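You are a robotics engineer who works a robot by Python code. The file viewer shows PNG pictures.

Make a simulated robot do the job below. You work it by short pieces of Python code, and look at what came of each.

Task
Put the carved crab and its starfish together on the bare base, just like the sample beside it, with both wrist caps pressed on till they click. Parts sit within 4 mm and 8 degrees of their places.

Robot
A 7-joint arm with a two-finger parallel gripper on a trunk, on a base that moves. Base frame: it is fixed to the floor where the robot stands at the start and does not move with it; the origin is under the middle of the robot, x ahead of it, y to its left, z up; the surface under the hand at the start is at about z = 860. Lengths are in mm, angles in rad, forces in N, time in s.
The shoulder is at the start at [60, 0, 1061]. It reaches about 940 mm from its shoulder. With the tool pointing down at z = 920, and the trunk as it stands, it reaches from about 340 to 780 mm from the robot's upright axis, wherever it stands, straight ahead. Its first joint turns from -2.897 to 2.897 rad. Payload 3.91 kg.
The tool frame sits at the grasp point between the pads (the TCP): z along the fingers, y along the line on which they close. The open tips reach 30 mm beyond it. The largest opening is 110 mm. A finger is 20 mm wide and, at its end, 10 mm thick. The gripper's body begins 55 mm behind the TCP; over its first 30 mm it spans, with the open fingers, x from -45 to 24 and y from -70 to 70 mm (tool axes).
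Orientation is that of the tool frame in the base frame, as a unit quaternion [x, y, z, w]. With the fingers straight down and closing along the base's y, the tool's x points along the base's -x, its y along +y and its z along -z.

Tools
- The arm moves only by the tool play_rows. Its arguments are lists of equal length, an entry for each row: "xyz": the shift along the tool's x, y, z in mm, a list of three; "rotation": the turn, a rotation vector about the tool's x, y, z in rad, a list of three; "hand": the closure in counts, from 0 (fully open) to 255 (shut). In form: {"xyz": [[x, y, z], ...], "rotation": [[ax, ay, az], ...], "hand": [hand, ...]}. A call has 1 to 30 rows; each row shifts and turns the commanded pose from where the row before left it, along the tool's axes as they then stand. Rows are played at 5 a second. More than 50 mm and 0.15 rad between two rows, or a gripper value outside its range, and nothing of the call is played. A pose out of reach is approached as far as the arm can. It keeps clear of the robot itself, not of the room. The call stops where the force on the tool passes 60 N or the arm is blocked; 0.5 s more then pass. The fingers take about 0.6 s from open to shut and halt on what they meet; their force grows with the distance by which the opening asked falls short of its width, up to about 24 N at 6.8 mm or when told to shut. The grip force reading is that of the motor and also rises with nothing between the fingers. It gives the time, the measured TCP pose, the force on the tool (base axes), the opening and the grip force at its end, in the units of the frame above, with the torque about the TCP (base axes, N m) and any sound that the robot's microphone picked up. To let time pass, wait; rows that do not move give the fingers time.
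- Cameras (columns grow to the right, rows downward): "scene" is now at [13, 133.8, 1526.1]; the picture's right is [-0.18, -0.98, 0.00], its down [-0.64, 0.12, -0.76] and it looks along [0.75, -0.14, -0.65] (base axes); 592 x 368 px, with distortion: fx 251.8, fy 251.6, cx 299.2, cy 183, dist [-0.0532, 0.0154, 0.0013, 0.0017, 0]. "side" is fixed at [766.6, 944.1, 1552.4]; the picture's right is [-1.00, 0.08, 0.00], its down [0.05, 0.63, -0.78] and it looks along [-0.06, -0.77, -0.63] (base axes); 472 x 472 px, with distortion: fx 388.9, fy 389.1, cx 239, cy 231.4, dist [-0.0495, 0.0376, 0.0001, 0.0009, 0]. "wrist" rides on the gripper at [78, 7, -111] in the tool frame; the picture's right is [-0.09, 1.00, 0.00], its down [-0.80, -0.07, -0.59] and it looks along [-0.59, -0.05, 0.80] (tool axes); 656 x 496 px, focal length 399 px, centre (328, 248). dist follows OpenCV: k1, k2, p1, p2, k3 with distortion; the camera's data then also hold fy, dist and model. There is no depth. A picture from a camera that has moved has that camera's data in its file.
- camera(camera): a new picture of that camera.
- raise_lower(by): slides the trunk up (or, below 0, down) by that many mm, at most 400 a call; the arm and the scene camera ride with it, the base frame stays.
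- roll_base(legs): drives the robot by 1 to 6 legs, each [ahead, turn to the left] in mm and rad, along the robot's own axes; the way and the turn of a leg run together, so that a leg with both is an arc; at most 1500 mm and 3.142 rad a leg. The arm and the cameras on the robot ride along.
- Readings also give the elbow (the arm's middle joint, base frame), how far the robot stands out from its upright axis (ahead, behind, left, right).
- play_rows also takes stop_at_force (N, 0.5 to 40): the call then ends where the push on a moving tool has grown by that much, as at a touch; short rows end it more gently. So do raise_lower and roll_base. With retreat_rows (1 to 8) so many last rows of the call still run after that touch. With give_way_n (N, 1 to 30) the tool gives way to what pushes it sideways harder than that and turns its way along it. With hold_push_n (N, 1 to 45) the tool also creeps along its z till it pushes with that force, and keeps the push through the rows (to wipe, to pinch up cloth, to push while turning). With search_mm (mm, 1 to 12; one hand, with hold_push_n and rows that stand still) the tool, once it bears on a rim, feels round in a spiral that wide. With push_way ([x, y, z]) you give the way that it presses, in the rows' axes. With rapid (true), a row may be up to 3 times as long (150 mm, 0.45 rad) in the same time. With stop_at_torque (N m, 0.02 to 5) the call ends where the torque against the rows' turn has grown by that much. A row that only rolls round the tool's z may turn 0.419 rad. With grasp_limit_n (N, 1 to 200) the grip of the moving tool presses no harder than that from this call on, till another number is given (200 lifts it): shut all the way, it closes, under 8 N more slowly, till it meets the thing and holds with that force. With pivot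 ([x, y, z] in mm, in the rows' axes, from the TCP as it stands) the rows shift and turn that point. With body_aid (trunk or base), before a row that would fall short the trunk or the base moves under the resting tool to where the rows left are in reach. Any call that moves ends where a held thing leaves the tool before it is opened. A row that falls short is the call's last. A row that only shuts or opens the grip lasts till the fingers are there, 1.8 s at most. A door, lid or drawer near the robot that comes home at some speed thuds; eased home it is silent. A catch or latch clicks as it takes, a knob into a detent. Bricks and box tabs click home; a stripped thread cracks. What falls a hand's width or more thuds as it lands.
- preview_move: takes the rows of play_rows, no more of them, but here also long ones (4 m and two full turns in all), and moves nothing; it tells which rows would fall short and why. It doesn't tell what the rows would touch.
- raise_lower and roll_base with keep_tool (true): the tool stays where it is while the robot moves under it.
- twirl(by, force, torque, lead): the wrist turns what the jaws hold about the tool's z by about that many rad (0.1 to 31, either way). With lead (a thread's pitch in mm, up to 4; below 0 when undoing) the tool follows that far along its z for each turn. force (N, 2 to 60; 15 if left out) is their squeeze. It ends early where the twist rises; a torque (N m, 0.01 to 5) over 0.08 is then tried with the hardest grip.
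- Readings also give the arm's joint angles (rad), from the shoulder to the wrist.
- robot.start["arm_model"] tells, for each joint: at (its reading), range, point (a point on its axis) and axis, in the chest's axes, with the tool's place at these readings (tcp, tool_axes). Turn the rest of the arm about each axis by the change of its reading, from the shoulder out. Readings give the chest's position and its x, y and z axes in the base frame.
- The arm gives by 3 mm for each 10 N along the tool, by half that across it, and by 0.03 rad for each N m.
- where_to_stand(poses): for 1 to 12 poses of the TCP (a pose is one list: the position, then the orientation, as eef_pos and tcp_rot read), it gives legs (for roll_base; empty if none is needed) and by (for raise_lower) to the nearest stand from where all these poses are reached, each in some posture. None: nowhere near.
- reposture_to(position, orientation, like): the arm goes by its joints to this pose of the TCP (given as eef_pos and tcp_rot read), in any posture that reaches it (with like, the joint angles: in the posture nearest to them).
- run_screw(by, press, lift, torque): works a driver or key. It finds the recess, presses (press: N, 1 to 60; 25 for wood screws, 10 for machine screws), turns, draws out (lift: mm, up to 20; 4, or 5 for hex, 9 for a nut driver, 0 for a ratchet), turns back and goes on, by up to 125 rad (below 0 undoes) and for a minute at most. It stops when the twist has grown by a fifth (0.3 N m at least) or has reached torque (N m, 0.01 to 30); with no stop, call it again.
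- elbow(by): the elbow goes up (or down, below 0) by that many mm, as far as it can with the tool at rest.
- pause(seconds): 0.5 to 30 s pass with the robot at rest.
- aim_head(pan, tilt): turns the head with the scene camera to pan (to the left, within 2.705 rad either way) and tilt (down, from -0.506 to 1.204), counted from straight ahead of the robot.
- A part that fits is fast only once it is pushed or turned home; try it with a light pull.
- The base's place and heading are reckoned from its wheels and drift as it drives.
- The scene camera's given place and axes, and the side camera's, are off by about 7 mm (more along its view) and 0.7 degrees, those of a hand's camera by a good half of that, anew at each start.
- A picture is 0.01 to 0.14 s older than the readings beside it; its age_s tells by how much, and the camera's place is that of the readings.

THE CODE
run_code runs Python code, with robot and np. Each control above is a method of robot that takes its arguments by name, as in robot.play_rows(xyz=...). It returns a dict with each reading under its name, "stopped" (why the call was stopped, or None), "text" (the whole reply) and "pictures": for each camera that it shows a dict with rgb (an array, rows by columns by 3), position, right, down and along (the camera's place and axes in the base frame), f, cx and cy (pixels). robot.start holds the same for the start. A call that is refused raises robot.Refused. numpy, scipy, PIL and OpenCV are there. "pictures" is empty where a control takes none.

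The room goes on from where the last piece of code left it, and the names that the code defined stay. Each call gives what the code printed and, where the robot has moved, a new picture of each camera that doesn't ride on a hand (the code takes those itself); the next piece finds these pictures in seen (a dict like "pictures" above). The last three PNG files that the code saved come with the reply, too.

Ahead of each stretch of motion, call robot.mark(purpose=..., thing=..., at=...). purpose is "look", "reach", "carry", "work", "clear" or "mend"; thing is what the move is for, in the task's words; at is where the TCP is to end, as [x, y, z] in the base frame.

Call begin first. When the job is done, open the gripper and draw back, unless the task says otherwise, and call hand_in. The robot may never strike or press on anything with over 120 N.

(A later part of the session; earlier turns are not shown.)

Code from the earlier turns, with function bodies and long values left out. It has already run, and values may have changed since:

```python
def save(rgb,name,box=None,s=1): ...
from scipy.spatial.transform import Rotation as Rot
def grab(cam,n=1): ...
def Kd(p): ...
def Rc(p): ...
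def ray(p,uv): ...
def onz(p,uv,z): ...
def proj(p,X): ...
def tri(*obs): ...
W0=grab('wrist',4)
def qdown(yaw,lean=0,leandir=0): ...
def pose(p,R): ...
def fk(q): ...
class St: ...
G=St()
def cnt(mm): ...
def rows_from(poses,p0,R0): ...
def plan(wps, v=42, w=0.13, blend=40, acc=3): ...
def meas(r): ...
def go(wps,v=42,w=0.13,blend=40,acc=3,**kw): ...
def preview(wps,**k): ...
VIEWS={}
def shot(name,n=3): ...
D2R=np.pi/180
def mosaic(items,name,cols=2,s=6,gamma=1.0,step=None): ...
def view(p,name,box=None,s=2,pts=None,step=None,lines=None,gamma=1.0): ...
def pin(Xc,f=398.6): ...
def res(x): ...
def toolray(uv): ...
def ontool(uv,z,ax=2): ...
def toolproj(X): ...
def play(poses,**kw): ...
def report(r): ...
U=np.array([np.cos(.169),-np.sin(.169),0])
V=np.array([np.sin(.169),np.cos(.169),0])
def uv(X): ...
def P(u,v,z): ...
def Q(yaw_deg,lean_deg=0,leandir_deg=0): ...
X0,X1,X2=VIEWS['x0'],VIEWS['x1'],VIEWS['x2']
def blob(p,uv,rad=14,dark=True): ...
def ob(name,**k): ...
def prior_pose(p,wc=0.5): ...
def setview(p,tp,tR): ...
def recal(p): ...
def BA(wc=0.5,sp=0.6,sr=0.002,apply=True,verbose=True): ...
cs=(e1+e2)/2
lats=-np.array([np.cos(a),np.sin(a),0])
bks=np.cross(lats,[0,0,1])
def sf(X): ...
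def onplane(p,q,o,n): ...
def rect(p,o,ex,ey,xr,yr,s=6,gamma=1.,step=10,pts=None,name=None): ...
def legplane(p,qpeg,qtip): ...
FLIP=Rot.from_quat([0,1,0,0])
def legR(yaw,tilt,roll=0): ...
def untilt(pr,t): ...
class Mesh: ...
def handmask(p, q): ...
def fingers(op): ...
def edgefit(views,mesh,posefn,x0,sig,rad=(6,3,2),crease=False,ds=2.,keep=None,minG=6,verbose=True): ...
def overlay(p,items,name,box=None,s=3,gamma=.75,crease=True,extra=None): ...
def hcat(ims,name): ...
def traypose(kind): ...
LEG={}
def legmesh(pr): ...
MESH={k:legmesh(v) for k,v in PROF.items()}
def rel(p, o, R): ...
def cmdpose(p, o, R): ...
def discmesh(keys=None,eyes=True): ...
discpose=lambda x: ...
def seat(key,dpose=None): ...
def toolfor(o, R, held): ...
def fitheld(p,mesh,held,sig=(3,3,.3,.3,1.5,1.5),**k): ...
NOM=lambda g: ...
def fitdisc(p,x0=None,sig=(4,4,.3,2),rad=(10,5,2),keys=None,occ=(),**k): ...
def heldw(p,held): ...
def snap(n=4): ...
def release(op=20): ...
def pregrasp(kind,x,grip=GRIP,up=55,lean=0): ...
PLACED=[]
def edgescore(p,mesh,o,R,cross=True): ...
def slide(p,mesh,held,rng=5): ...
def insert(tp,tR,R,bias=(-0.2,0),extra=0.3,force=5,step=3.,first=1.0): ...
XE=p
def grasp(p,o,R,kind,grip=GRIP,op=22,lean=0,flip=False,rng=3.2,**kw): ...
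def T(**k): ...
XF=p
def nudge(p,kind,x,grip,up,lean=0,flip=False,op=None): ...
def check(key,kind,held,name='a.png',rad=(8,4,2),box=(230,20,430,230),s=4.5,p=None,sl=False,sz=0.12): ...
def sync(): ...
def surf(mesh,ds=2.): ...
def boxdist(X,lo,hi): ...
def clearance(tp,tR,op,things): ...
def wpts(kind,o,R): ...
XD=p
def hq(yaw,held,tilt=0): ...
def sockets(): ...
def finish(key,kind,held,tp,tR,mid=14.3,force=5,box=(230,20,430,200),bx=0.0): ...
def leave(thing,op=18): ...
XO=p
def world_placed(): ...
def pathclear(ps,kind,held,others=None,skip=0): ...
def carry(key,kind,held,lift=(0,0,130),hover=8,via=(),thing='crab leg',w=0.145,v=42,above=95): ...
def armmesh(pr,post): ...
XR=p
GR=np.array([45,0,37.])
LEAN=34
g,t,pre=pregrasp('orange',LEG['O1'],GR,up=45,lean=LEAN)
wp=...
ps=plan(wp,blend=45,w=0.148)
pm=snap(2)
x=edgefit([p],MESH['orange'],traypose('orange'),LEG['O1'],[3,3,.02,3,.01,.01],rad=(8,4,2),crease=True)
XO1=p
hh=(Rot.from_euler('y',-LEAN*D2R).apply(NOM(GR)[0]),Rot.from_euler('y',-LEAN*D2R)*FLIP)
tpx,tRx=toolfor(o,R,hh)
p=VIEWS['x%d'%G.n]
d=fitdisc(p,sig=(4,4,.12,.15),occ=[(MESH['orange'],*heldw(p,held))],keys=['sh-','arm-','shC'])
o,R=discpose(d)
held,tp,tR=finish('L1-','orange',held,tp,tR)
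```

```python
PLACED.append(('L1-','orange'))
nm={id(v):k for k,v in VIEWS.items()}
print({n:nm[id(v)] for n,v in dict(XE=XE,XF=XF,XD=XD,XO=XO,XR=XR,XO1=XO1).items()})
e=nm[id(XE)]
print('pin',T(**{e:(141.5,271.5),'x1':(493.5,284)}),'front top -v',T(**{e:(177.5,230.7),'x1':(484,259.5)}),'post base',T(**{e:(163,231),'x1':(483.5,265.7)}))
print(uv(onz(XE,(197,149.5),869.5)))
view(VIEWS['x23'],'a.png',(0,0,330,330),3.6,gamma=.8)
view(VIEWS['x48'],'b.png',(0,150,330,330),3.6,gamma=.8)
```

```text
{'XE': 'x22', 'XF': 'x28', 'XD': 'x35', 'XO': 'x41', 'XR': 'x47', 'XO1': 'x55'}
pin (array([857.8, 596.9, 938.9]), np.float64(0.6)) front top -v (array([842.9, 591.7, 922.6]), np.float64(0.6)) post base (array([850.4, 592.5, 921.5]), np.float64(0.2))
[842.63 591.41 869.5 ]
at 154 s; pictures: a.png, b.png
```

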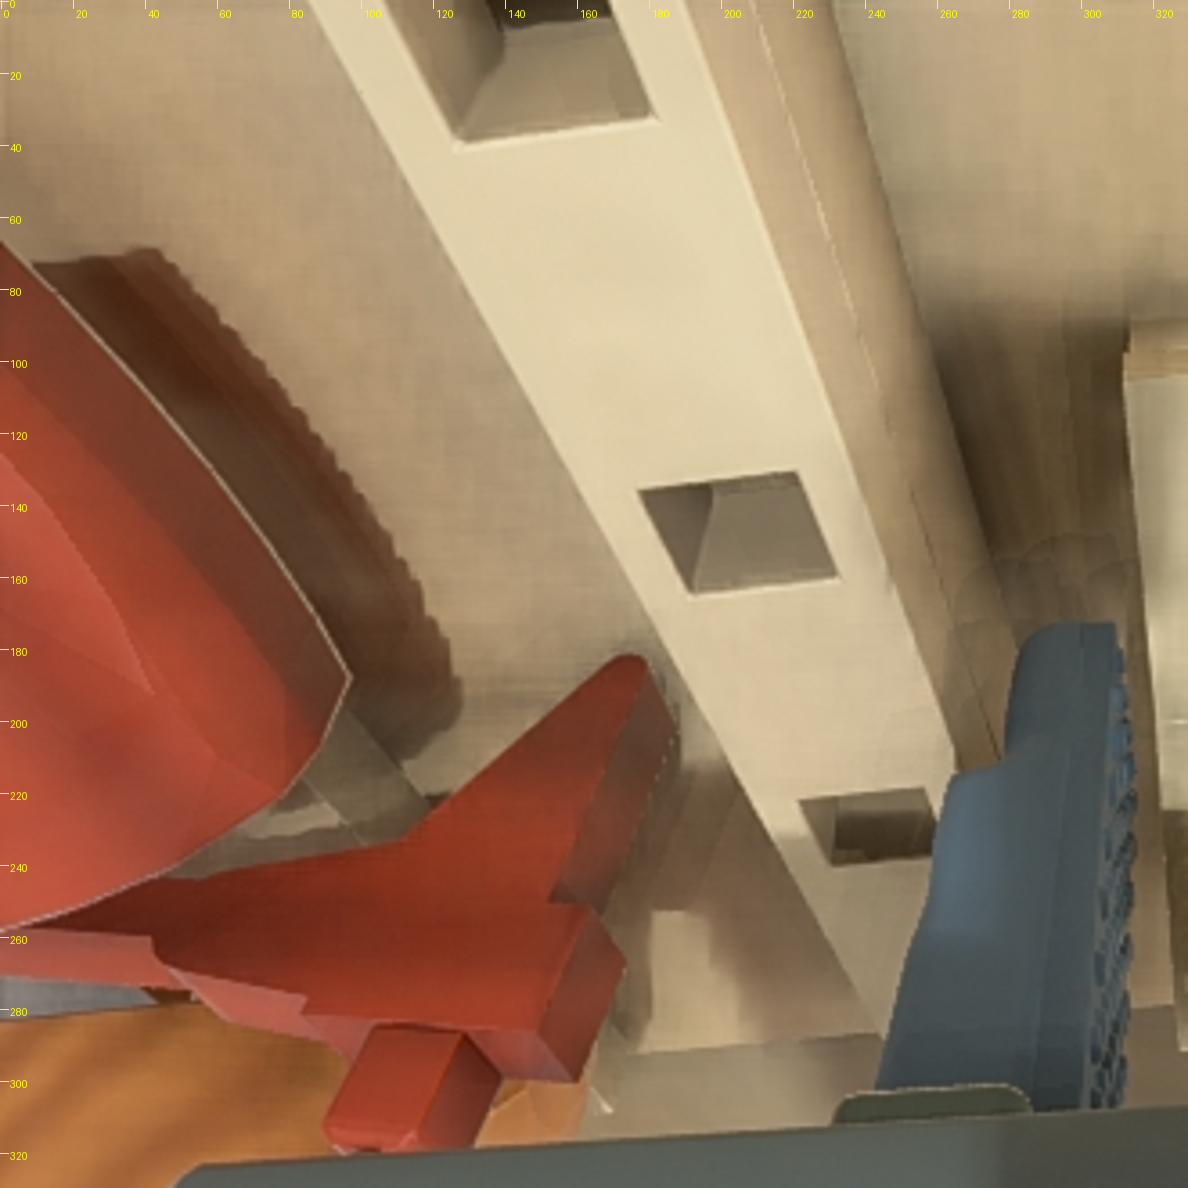

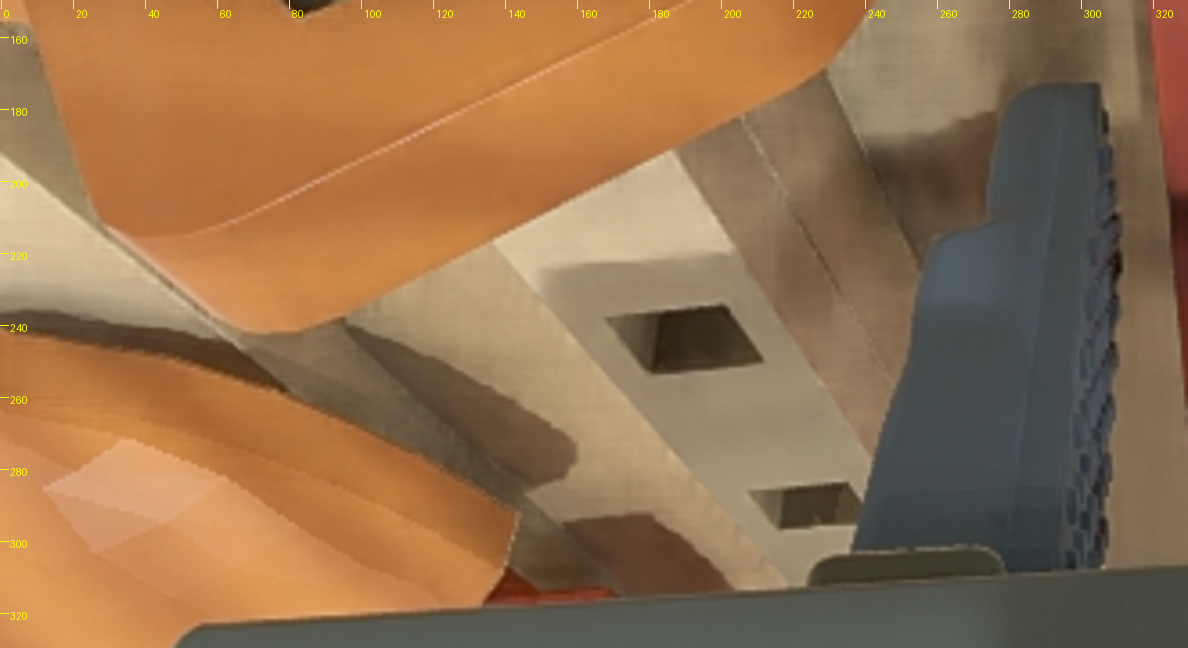

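```python
X23=VIEWS['x23']
LEG['R2']=edgefit([X1,XE,X23,X2],MESH['arm'],traypose('arm'),[918.5,598,884,-179,-11.5,0],[3,3,2,3,2,1],rad=(8,4,2),crease=True,keep=lambda X:X[:,0]>28)
its=[(MESH['arm'],*traypose('arm')(LEG['R2']))]
hcat([overlay(XE,its,None,(0,130,230,320),3.4),overlay(X1,its,None,(440,215,540,315),5)],'a.png')
# corners of the shell pieces
print('red front +v bottom',T(x22=(135.7,150),x23=(96.7,188),x1=(453.3,254.5)))
print('red front -v bottom',T(x22=(60.3,34),x55=(58.3,137),x35=(36,162)), T(x22=(60.3,34),x28=(543,203),x47=(189,264)))
print('orangeR front',T(x55=(106,133.5),x35=(80,157),x47=(169,241)),T(x47=(169,241),x28=(493,207),x41=(631,231)))
print('orangeR tip',T(x55=(207,35),x35=(172,72)))
print('orangeL face',uv(onz(X2,[(383.5,280.5)],900)))
view(XF,'b.png',(400,170,656,310),5,gamma=.8)
mosaic([(XD,(0,0,200,180)),(XO1,(20,0,220,180))],'c.png',2,3.3,.8)
```

```text
fit [ 917.28  593.45  886.08 -182.47  -11.29    0.13] n 557 med|e| 0.53
red front +v bottom (array([862.8, 575.3, 887.1]), np.float64(1.9))
red front -v bottom (array([861.4, 521. , 890.6]), np.float64(1.2)) (array([860.7, 520. , 892.1]), np.float64(1.9))
orangeR front (array([862.7, 496.4, 890.9]), np.float64(3.2)) (array([862.8, 493.2, 891.1]), np.float64(1.7))
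orangeR tip (array([901. , 443.2, 887.9]), np.float64(1.0))
orangeL face [[846.58 622.71 900.  ]]
at 154 s; pictures: a.png, b.png, c.png
```

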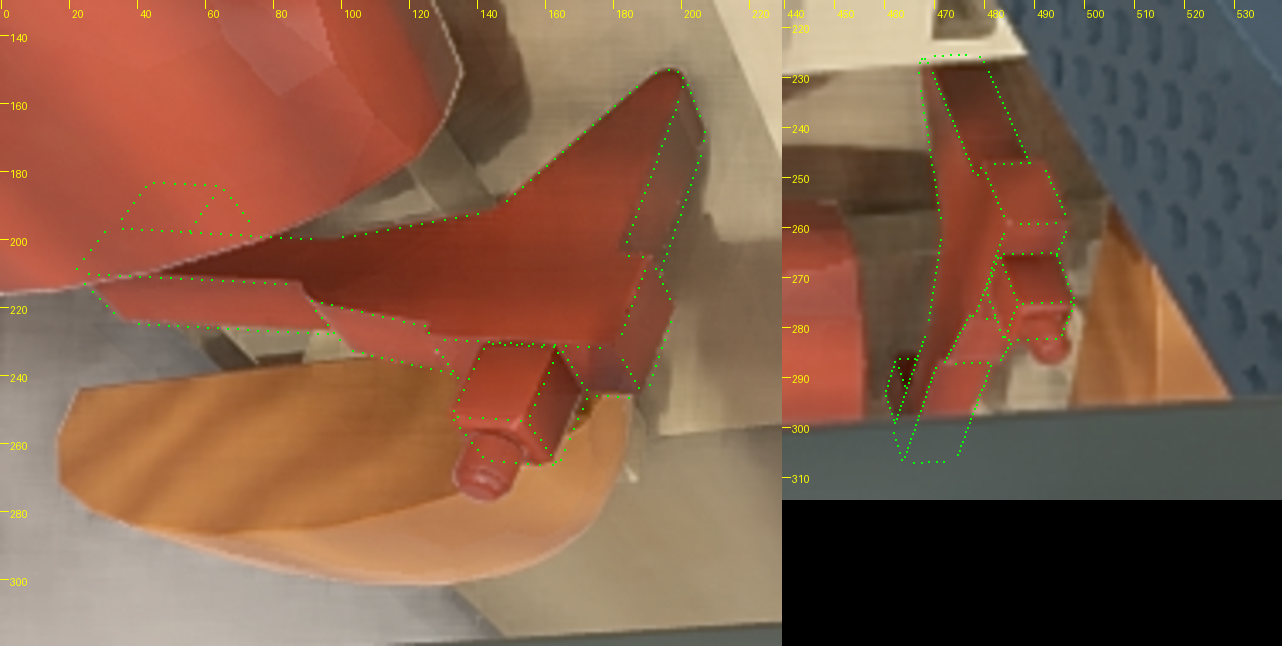

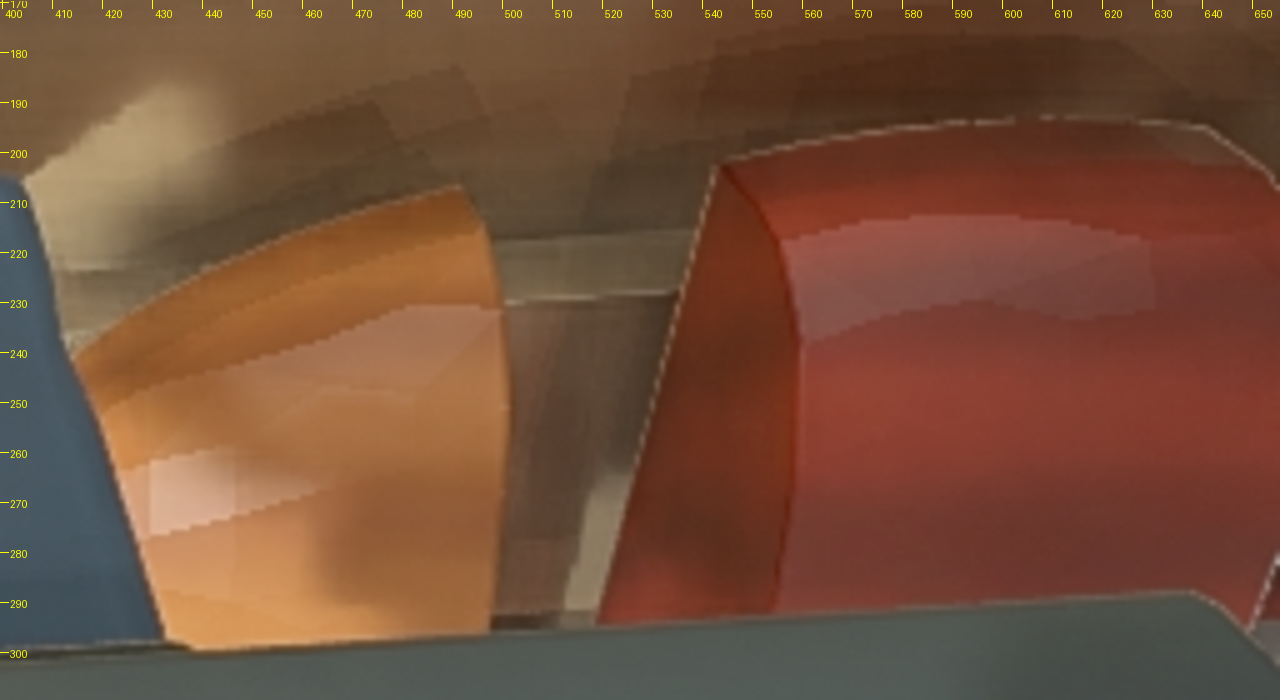

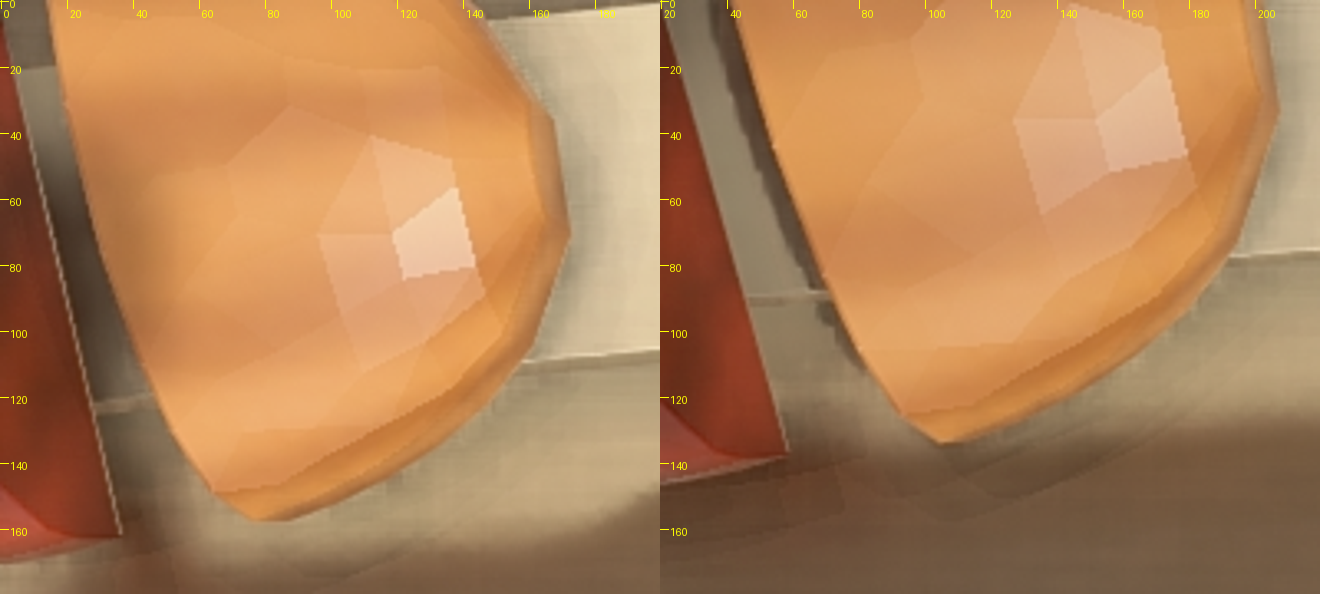

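```python
GR=np.array([65,0,33.]); LEAN=30
g,t,pre=pregrasp('arm',LEG['R2'],GR,up=42,lean=LEAN)
prof=[(861,891),(863,903),(868,912),(877,921),(890,928),(905,930)]
redface=np.array([P(np.interp(k,range(6),[a for a,b in prof]),575.5,z) for k in np.arange(0,5,.1) for z in np.linspace(891,np.interp(k,range(6),[b for a,b in prof]),12)])
things={'wall':np.array([P(950,v,z) for v in range(480,700,10) for z in range(860,1200,10)]),'rack':np.array([P(u,v,906) for u in range(793,817,2) for v in range(540,660,2)]),'red':redface,'orL':redface+V*46}
print(uv(g),clearance(g,t,15,things))
up=G.p-G.R.apply([0,0,30])+[0,0,60]
wp=[(up,G.R,cnt(18)),(P(660,420,1060),Q(-150,15,0),cnt(15)),(pre-t.apply([0,0,55]),t,cnt(15)),(pre,t,cnt(15))]
hh=(Rot.from_euler('y',-LEAN*D2R).apply(NOM(GR)[0]),Rot.from_euler('y',-LEAN*D2R)*FLIP); tpx,tRx=toolfor(*seat('arm-'),hh)
print(len(plan(wp)),np.min(pathclear(plan(wp),None,None,skip=2),0),clearance(tpx,tRx,18,{'w':world_placed()}))
preview(wp+[(g,t,cnt(15))])
preview(wp+[(g,t,cnt(15)),(g+P(-20,0,130),t,255),(tpx+[0,0,100],tRx,255),(tpx,tRx,255)])
```

```text
[858.24 596.09 928.74] {'wall': (71.1, 15.2), 'rack': (37.8, 57.7), 'red': (1.3, 67.8), 'orL': (7.2, 66.8)}
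19 [99 40 96] {'w': (24.1, 49.8)}
20 every row is in reach
30 every row is in reach
at 154 s; pictures: scene, side
```

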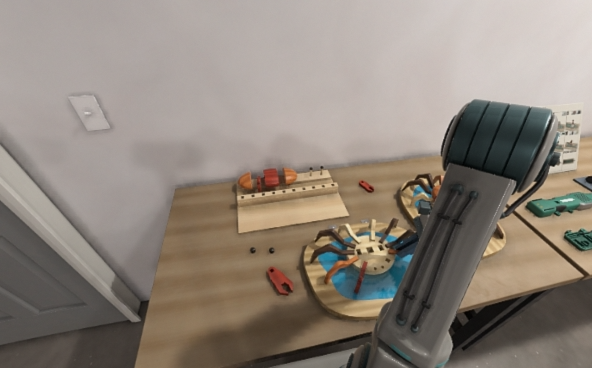

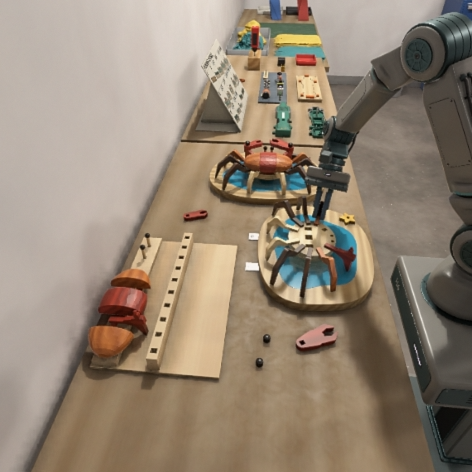

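```python
GR=np.array([68,0,33.]); LEAN=35
g,t,pre=pregrasp('arm',LEG['R2'],GR,up=40,lean=LEAN)
print(uv(g),clearance(g,t,15,things))
leave('crab leg (orange)',17)
up=G.p-G.R.apply([0,0,30])+[0,0,60]
wp=[(up,G.R,cnt(17)),(P(660,420,1060),Q(-150,15,0),cnt(15)),(pre-t.apply([0,0,55]),t,cnt(15)),(pre,t,cnt(15))]
pr=preview(wp+[(g,t,cnt(15))]); assert 'every row' in pr['text']
robot.mark(purpose='reach',thing='crab arm (red)',at=g.tolist())
go(wp,blend=45,w=0.145)
p=snap(); XA=p; print(G.n)
LEG['R2']=edgefit([X1,XE,X23,p],MESH['arm'],traypose('arm'),LEG['R2'],[3,3,1,3,.5,.5],rad=(8,4,2),crease=True)
x=edgefit([p],MESH['arm'],traypose('arm'),LEG['R2'],[3,3,.02,3,.01,.01],rad=(6,4,2),crease=True)
nudge(p,'arm',x,GR,0,lean=LEAN)
overlay(p,[(MESH['arm'],*traypose('arm')(x))],'a.png',(0,0,656,330),2)
```

```text
[855.28 596.21 929.21] {'wall': (71.9, 30.1), 'rack': (35.6, 52.7), 'red': (1.3, 72.0), 'orL': (7.2, 71.0)}
t 154.1 pos [496.7 131.8 948.8] err [0.13 1.13 0.64] rot err [0.0, 0.004, 0.004] F [-0.3, -0.6, 0.4] T [0.05, 0.03, -0.02] open 16.3 gf 0.1 q [0.67, 0.49, -0.29, 2.05, 0.66, 1.13, 0.44]
   > mean force: [0.03, -0.13, 0.76]
20 every row is in reach
t 158.4 pos [926.3 446.7 966.2] err [ 0.11 -0.95  1.07] rot err [-0.005, 0.001, 0.005] F [-0.4, 0.5, 0.0] T [-0.02, -0.01, -0.04] open 15.3 gf 0.0 q [-0.72, 0.91, -0.82, 1.4, 0.78, 0.68, 2.93]
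60
fit [ 918.    594.48  884.63 -182.35  -10.8     0.44] n 695 med|e| 0.56
fit [ 918.1   594.5   884.63 -182.43  -10.8     0.44] n 132 med|e| 0.27
step [ 0.36 -1.83 42.53]
at 158 s; pictures: scene, side, a.png
```

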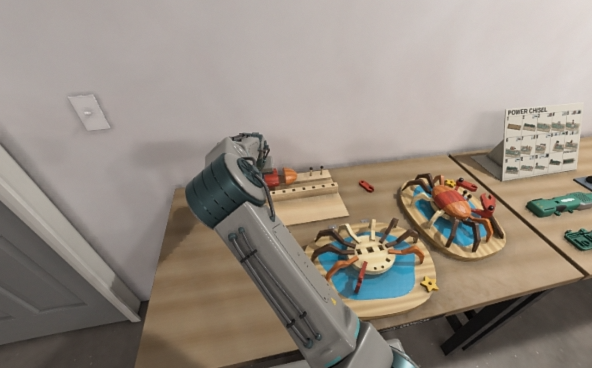

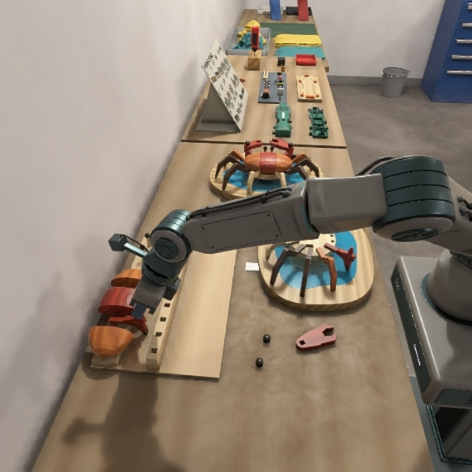

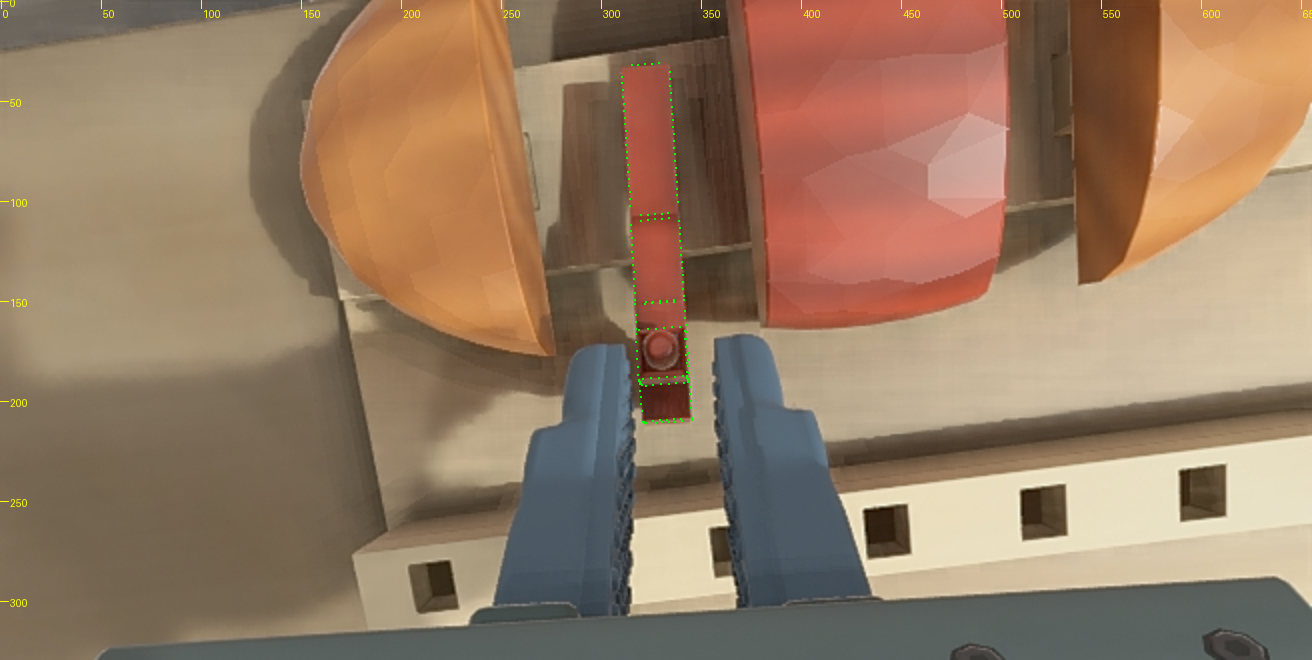

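```python
print(uv(onz(p,[(379.5,162),(363,10)],890.5)),uv(onz(p,[(277,177.5),(251,5)],890.5)))
tgt,t=nudge(p,'arm',x,GR,30,lean=LEAN)
go([(tgt,t,G.h)],v=15,acc=1)
p=snap()
x=edgefit([p],MESH['arm'],traypose('arm'),LEG['R2'],[3,3,.02,3,.01,.01],rad=(6,4,2),crease=True)
nudge(p,'arm',x,GR,0,lean=LEAN)
overlay(p,[(MESH['arm'],*traypose('arm')(x))],'a.png',(230,20,450,260),4.5)
```

```text
[[861.09 572.64 890.5 ]
 [932.27 574.12 890.5 ]] [[859.28 625.49 890.5 ]
 [940.91 626.81 890.5 ]]
step [ 0.59 -1.83 12.53]
t 159.1 pos [932.8 447.9 956.6] err [ 0.32 -0.24  2.47] rot err [0.0, -0.003, -0.001] F [-1.2, -0.1, 1.0] T [-0.04, -0.06, -0.01] open 15.3 gf 0.1 q [-0.71, 0.94, -0.8, 1.37, 0.8, 0.68, 2.94]
fit [ 918.58  594.48  884.63 -182.49  -10.8     0.44] n 120 med|e| 0.23
step [ 0.89  0.48 30.92]
at 159 s; pictures: scene, side, a.png
```

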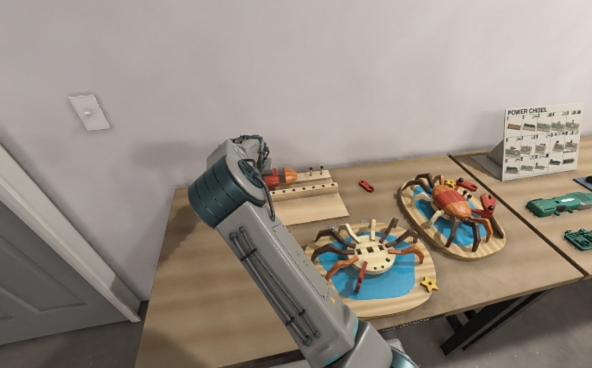

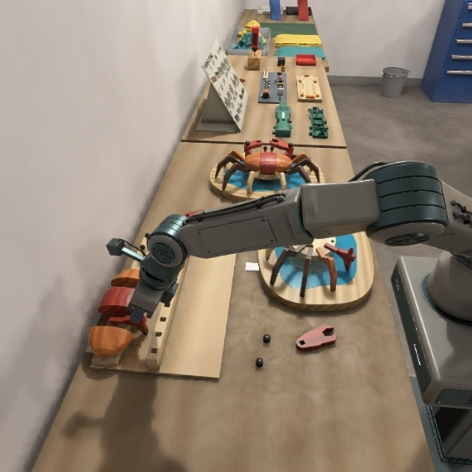

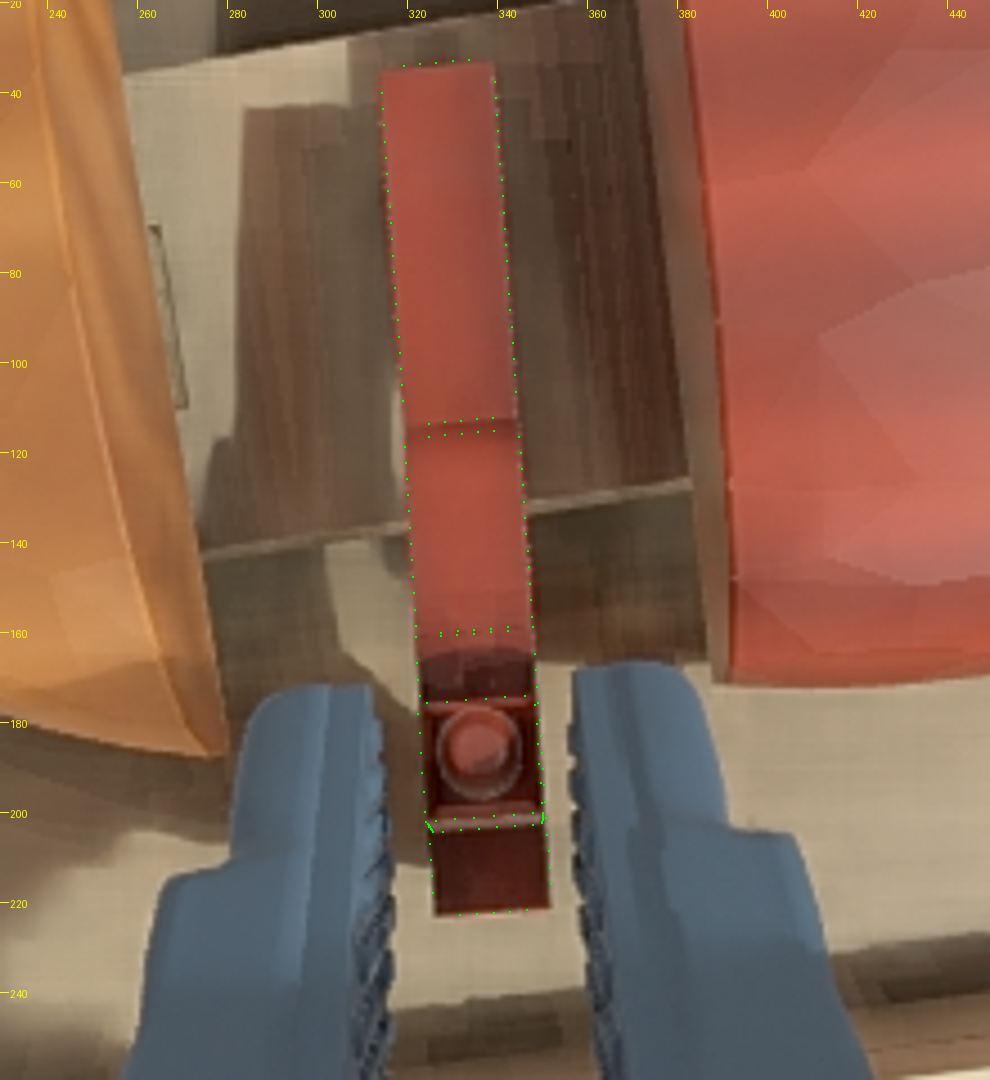

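```python
held=grasp(p,*traypose('arm')(x),'arm',grip=GR,op=15,lean=LEAN,rng=3.0,stop_at_force=3)
carry('arm-','arm',held,lift=(-20,0,135),thing='crab arm (red)')
held,tp,tR=check('arm-','arm',held,box=(180,0,480,260),s=4)
```

```text
grasp step [ 0.89  0.48 30.92]
t 160.9 pos [945.8 443.9 927.1] err [-0.43 -0.72  0.46] rot err [-0.001, -0.001, 0.004] F [0.1, -0.8, 0.3] T [0.01, -0.02, 0.01] open 15.3 gf 0.0 q [-0.67, 1.0, -0.78, 1.31, 0.81, 0.67, 2.93]
t 161.2 pos [945.9 444.  926.8] err [-0.33 -0.62  0.16] rot err [-0.001, -0.001, 0.004] F [-0.9, 0.1, -0.2] T [0.05, 0.02, 0.02] open 10.6 gf 23.7 q [-0.67, 1.0, -0.78, 1.31, 0.81, 0.67, 2.93]
   > mean force: [0.09, -0.31, -0.21]
slide 0.8 2.52 1.61
fit [ 0.31  0.14 -0.65  0.04 -0.02 -0.19] n 99 med|e| 0.29
clear [(52, 69, 128), (69, 87, 129), (76, 99, 124), (70, 98, 122), (67, 84, 130), (57, 67, 126), (44, 44, 100), (20, 34, 77), (15, 29, 66)] [15 29 66]
21 every row is in reach
t 165.8 pos [440.2 158.2 962.8] err [-1.71  0.82  0.94] rot err [-0.004, 0.001, -0.002] F [-0.3, -0.1, -0.7] T [0.03, 0.0, 0.01] open 10.6 gf 23.5 q [0.2, 0.44, -1.03, 2.39, 1.09, 1.15, 0.42]
fit [-0.09 -0.18  0.01  0.05 -0.03 -0.11] n 107 med|e| 0.25
fit [498.37 305.57 921.61   0.95] n 29 med|e| 0.19
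held [36.34 -0.04 64.93] left to go [ -2.24   0.86 -18.13] [0.1  0.22 0.21]
at 166 s; pictures: scene, side, b.png, a.png
```

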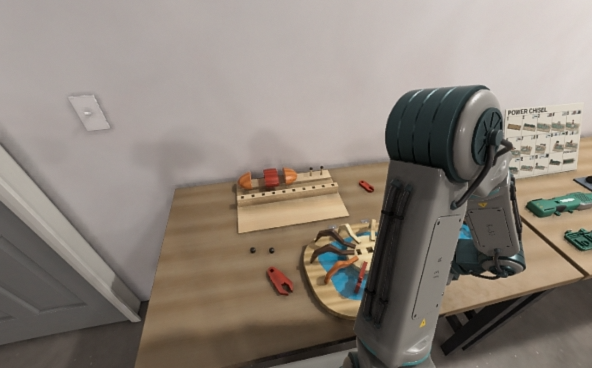

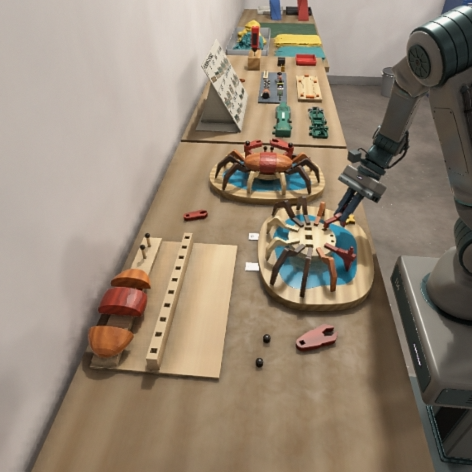

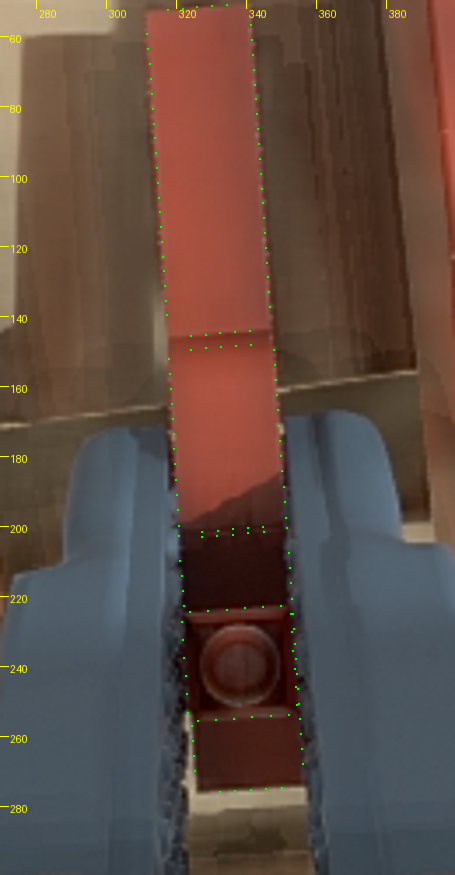

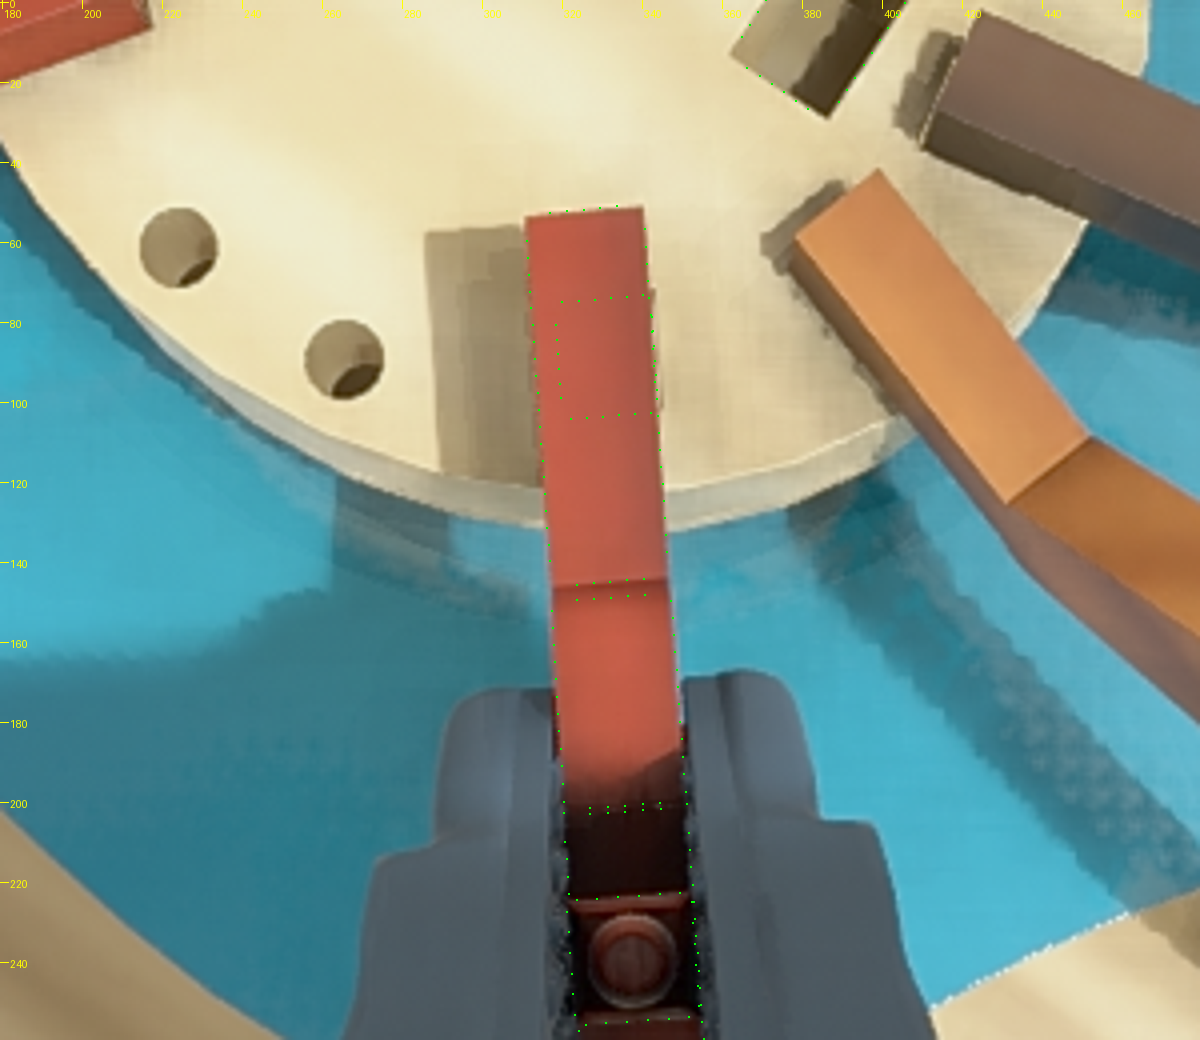

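```python
EYE=(-58.7,10.9,4.35)
def discmesh(keys=None,eyes=(1,-1)):
    m=Mesh()
    for k,(a,b,t,l,w) in sockets().items():
        if keys is not None and k not in keys: continue
        R=Rot.from_euler('z',t*D2R); c=[np.array([a,b,0])+R.apply([sx*l/2,sy*w/2,0]) for sx,sy in ((1,1),(-1,1),(-1,-1),(1,-1))]
        m.edges+=[(c[i-1],c[i],None,None) for i in range(4)]
    for sg in G.eyes:
        for t in np.arange(24)*np.pi/12:
            c=np.array([EYE[0]+EYE[2]*np.cos(t),sg*EYE[1]+EYE[2]*np.sin(t),0]); d=np.array([-np.sin(t),np.cos(t),0])*0.9
            m.edges.append((c-d,c+d,None,None))
    return m
G.eyes=(1,-1)
held,tp,tR=check('arm-','arm',held,box=(200,0,420,130),s=5.5,p=VIEWS['x%d'%G.n],name='b.png')
held,tp,tR=finish('arm-','arm',held,tp,tR,box=(180,0,480,160))
```

```text
fit [-0.02 -0.01  0.01  0.04 -0.03  0.05] n 106 med|e| 0.24
fit [498.69 305.77 920.43   1.29] n 77 med|e| 0.15
held [36.33 -0.06 64.93] left to go [ -2.62   1.62 -19.32] [ 0.26  0.24 -0.12]
t 166.5 pos [442.  157.6 958.6] err [-2.54  0.23  1.75] rot err [-0.002, 0.001, -0.005] F [0.3, -0.1, 0.6] T [-0.01, 0.02, 0.0] open 10.5 gf 24.2 q [0.22, 0.46, -1.01, 2.39, 1.11, 1.16, 0.41]
fit [-0.04  0.    0.    0.03 -0.02  0.08] n 102 med|e| 0.19
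fit [498.03 304.5  921.41   1.46] n 70 med|e| 0.17
held [36.29 -0.05 64.94] left to go [ -0.07   0.69 -13.96] [ 0.09 -0.19 -0.42]
t 168.8 pos [442.5 157.3 945.2] err [-2.34  0.34  0.  ] rot err [-0.007, 0.002, 0.001] F [-0.7, -1.3, 0.6] T [-0.02, 0.02, -0.01] open 10.5 gf 24.4 q [0.24, 0.5, -0.98, 2.39, 1.15, 1.14, 0.36]
   > stopped in row 7: the force on the tool changed by as much as was asked; the commanded pose now lies on the row's line, as far along as the tool got
height left 2.32
fit [ 0.02 -0.05  0.    0.04 -0.02  0.  ] n 102 med|e| 0.23
fit [497.28 304.11 921.58   1.22] n 56 med|e| 0.11
held [36.31 -0.1  64.94] left to go [ 0.86 -0.33 -0.25] [-0.2   0.26  0.54]
at 169 s; pictures: scene, side, b.png, a.png
```

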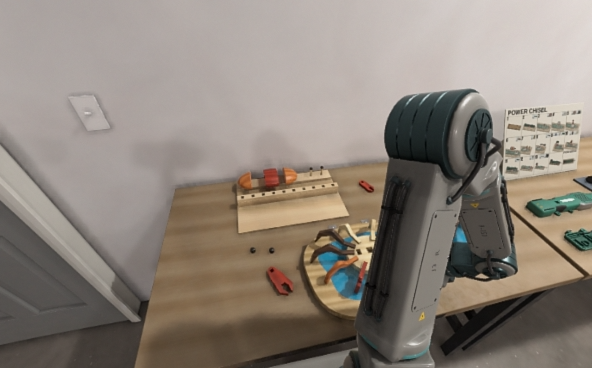

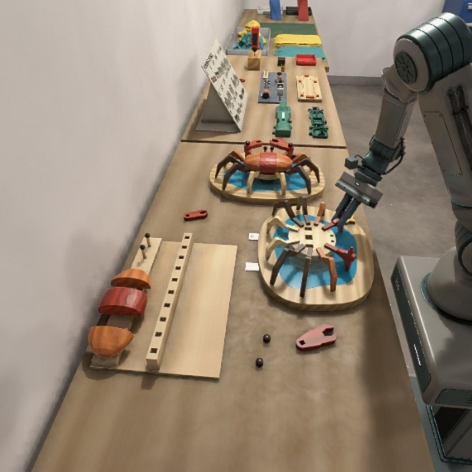

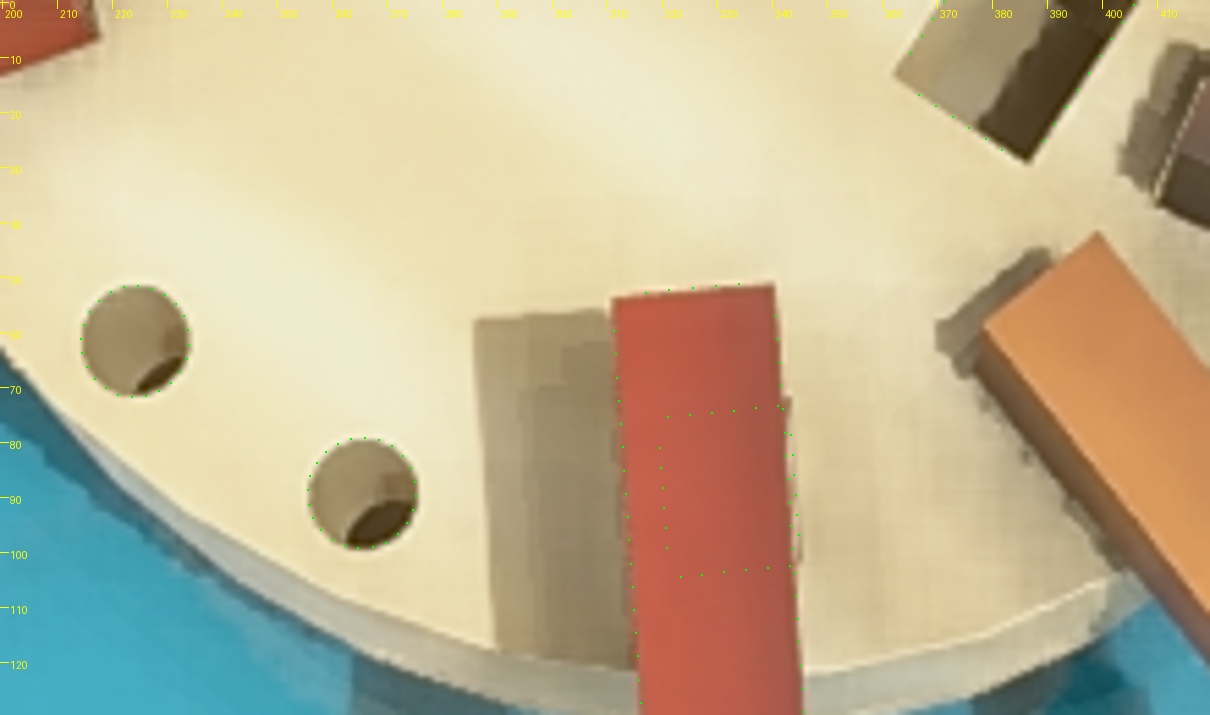

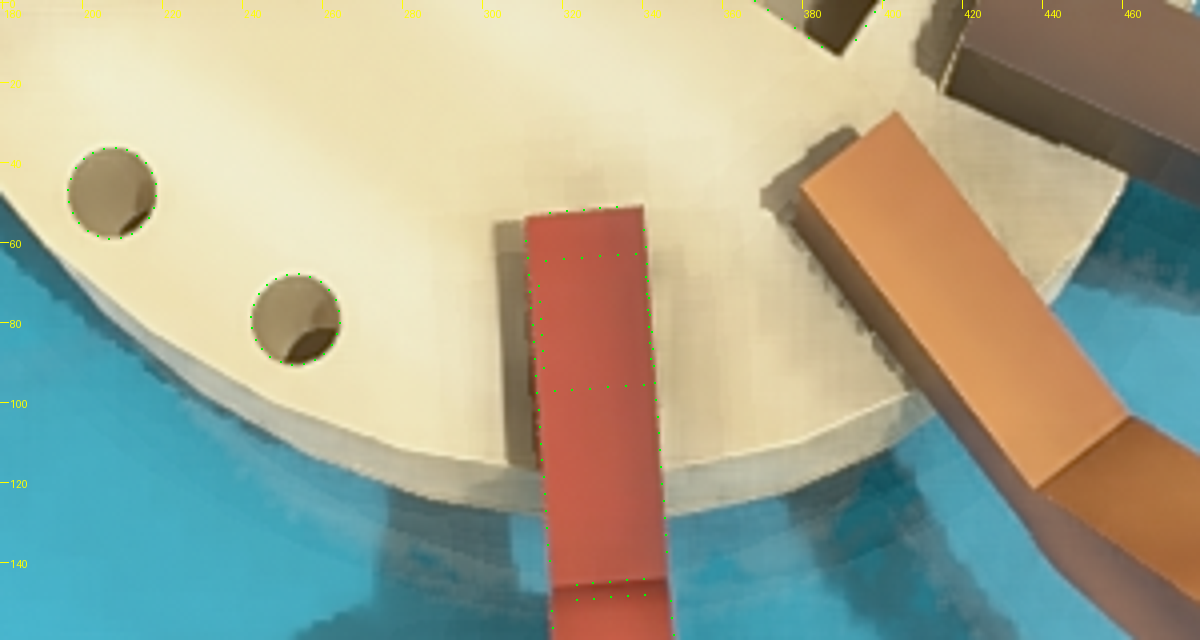

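```python
PLACED.append(('arm-','arm'))
leave('crab arm (red)',18)
p=snap(2)
XA2=VIEWS['x61']
print('block',T(x60=(256,34),x61=(257,36.5)))
for z in (884,886):
    print('sockL',uv(onz(XA,[(262.5,66),(268,103.5)],z)),uv(onz(XA2,[(265.3,69.5),(271.3,110)],z)),'sockR',uv(onz(XA,[(525,27),(527.5,68)],z)))
    print('block front edge',uv(onz(XA,[(280,137),(370,122),(520,102)],z)),uv(onz(XD,[(180,108),(440,83)],z)),'back',uv(onz(XA,[(260,33),(360,19)],z)))
# shell outline on the sample, in the crab's frame
c0=cs+bks*58.7
i1=rect(W0,np.r_[c0[:2],935],lats,bks,(-90,90),(-70,70),3.6,1.0)
i2=rect(XA,P(903,546,891),V,U,(-110,130),(-70,70),3.6,1.0)
hcat([i1],'a.png'); hcat([i2],'b.png')
Dn=grab('side',8); view(Dn,'c.png',(80,255,170,375),9,gamma=.8)
```

```text
t 169.4 pos [443.8 158.7 944.1] err [-1.04  1.74 -1.1 ] rot err [-0.007, 0.004, 0.001] F [0.4, 0.3, 0.4] T [0.0, -0.02, 0.0] open 18.8 gf 0.0 q [0.23, 0.5, -0.98, 2.4, 1.15, 1.14, 0.36]
   > mean force: [-0.97, -0.6, -0.01]
block (array([942. , 632.7, 849. ]), np.float64(0.0))
sockL [[915.02 626.21 884.  ]
 [896.86 625.98 884.  ]] [[915.58 625.46 884.  ]
 [896.89 625.34 884.  ]] sockR [[917.43 495.75 884.  ]
 [898.41 494.96 884.  ]]
block front edge [[879.69 622.09 884.  ]
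 [881.76 575.01 884.  ]
 [882.68 499.03 884.  ]] [[884.49 442.93 884.  ]
 [887.44 307.87 884.  ]] back [[930.39 625.25 884.  ]
 [930.75 575.34 884.  ]]
sockL [[914.49 625.91 886.  ]
 [896.49 625.68 886.  ]] [[915.08 625.16 886.  ]
 [896.56 625.04 886.  ]] sockR [[916.88 496.67 886.  ]
 [898.03 495.89 886.  ]]
block front edge [[879.49 621.83 886.  ]
 [881.53 575.19 886.  ]
 [882.45 499.93 886.  ]] [[884.19 442.18 886.  ]
 [887.11 308.36 886.  ]] back [[929.72 624.96 886.  ]
 [930.07 575.52 886.  ]]
at 169 s; pictures: scene, side, a.png, b.png, c.png
```

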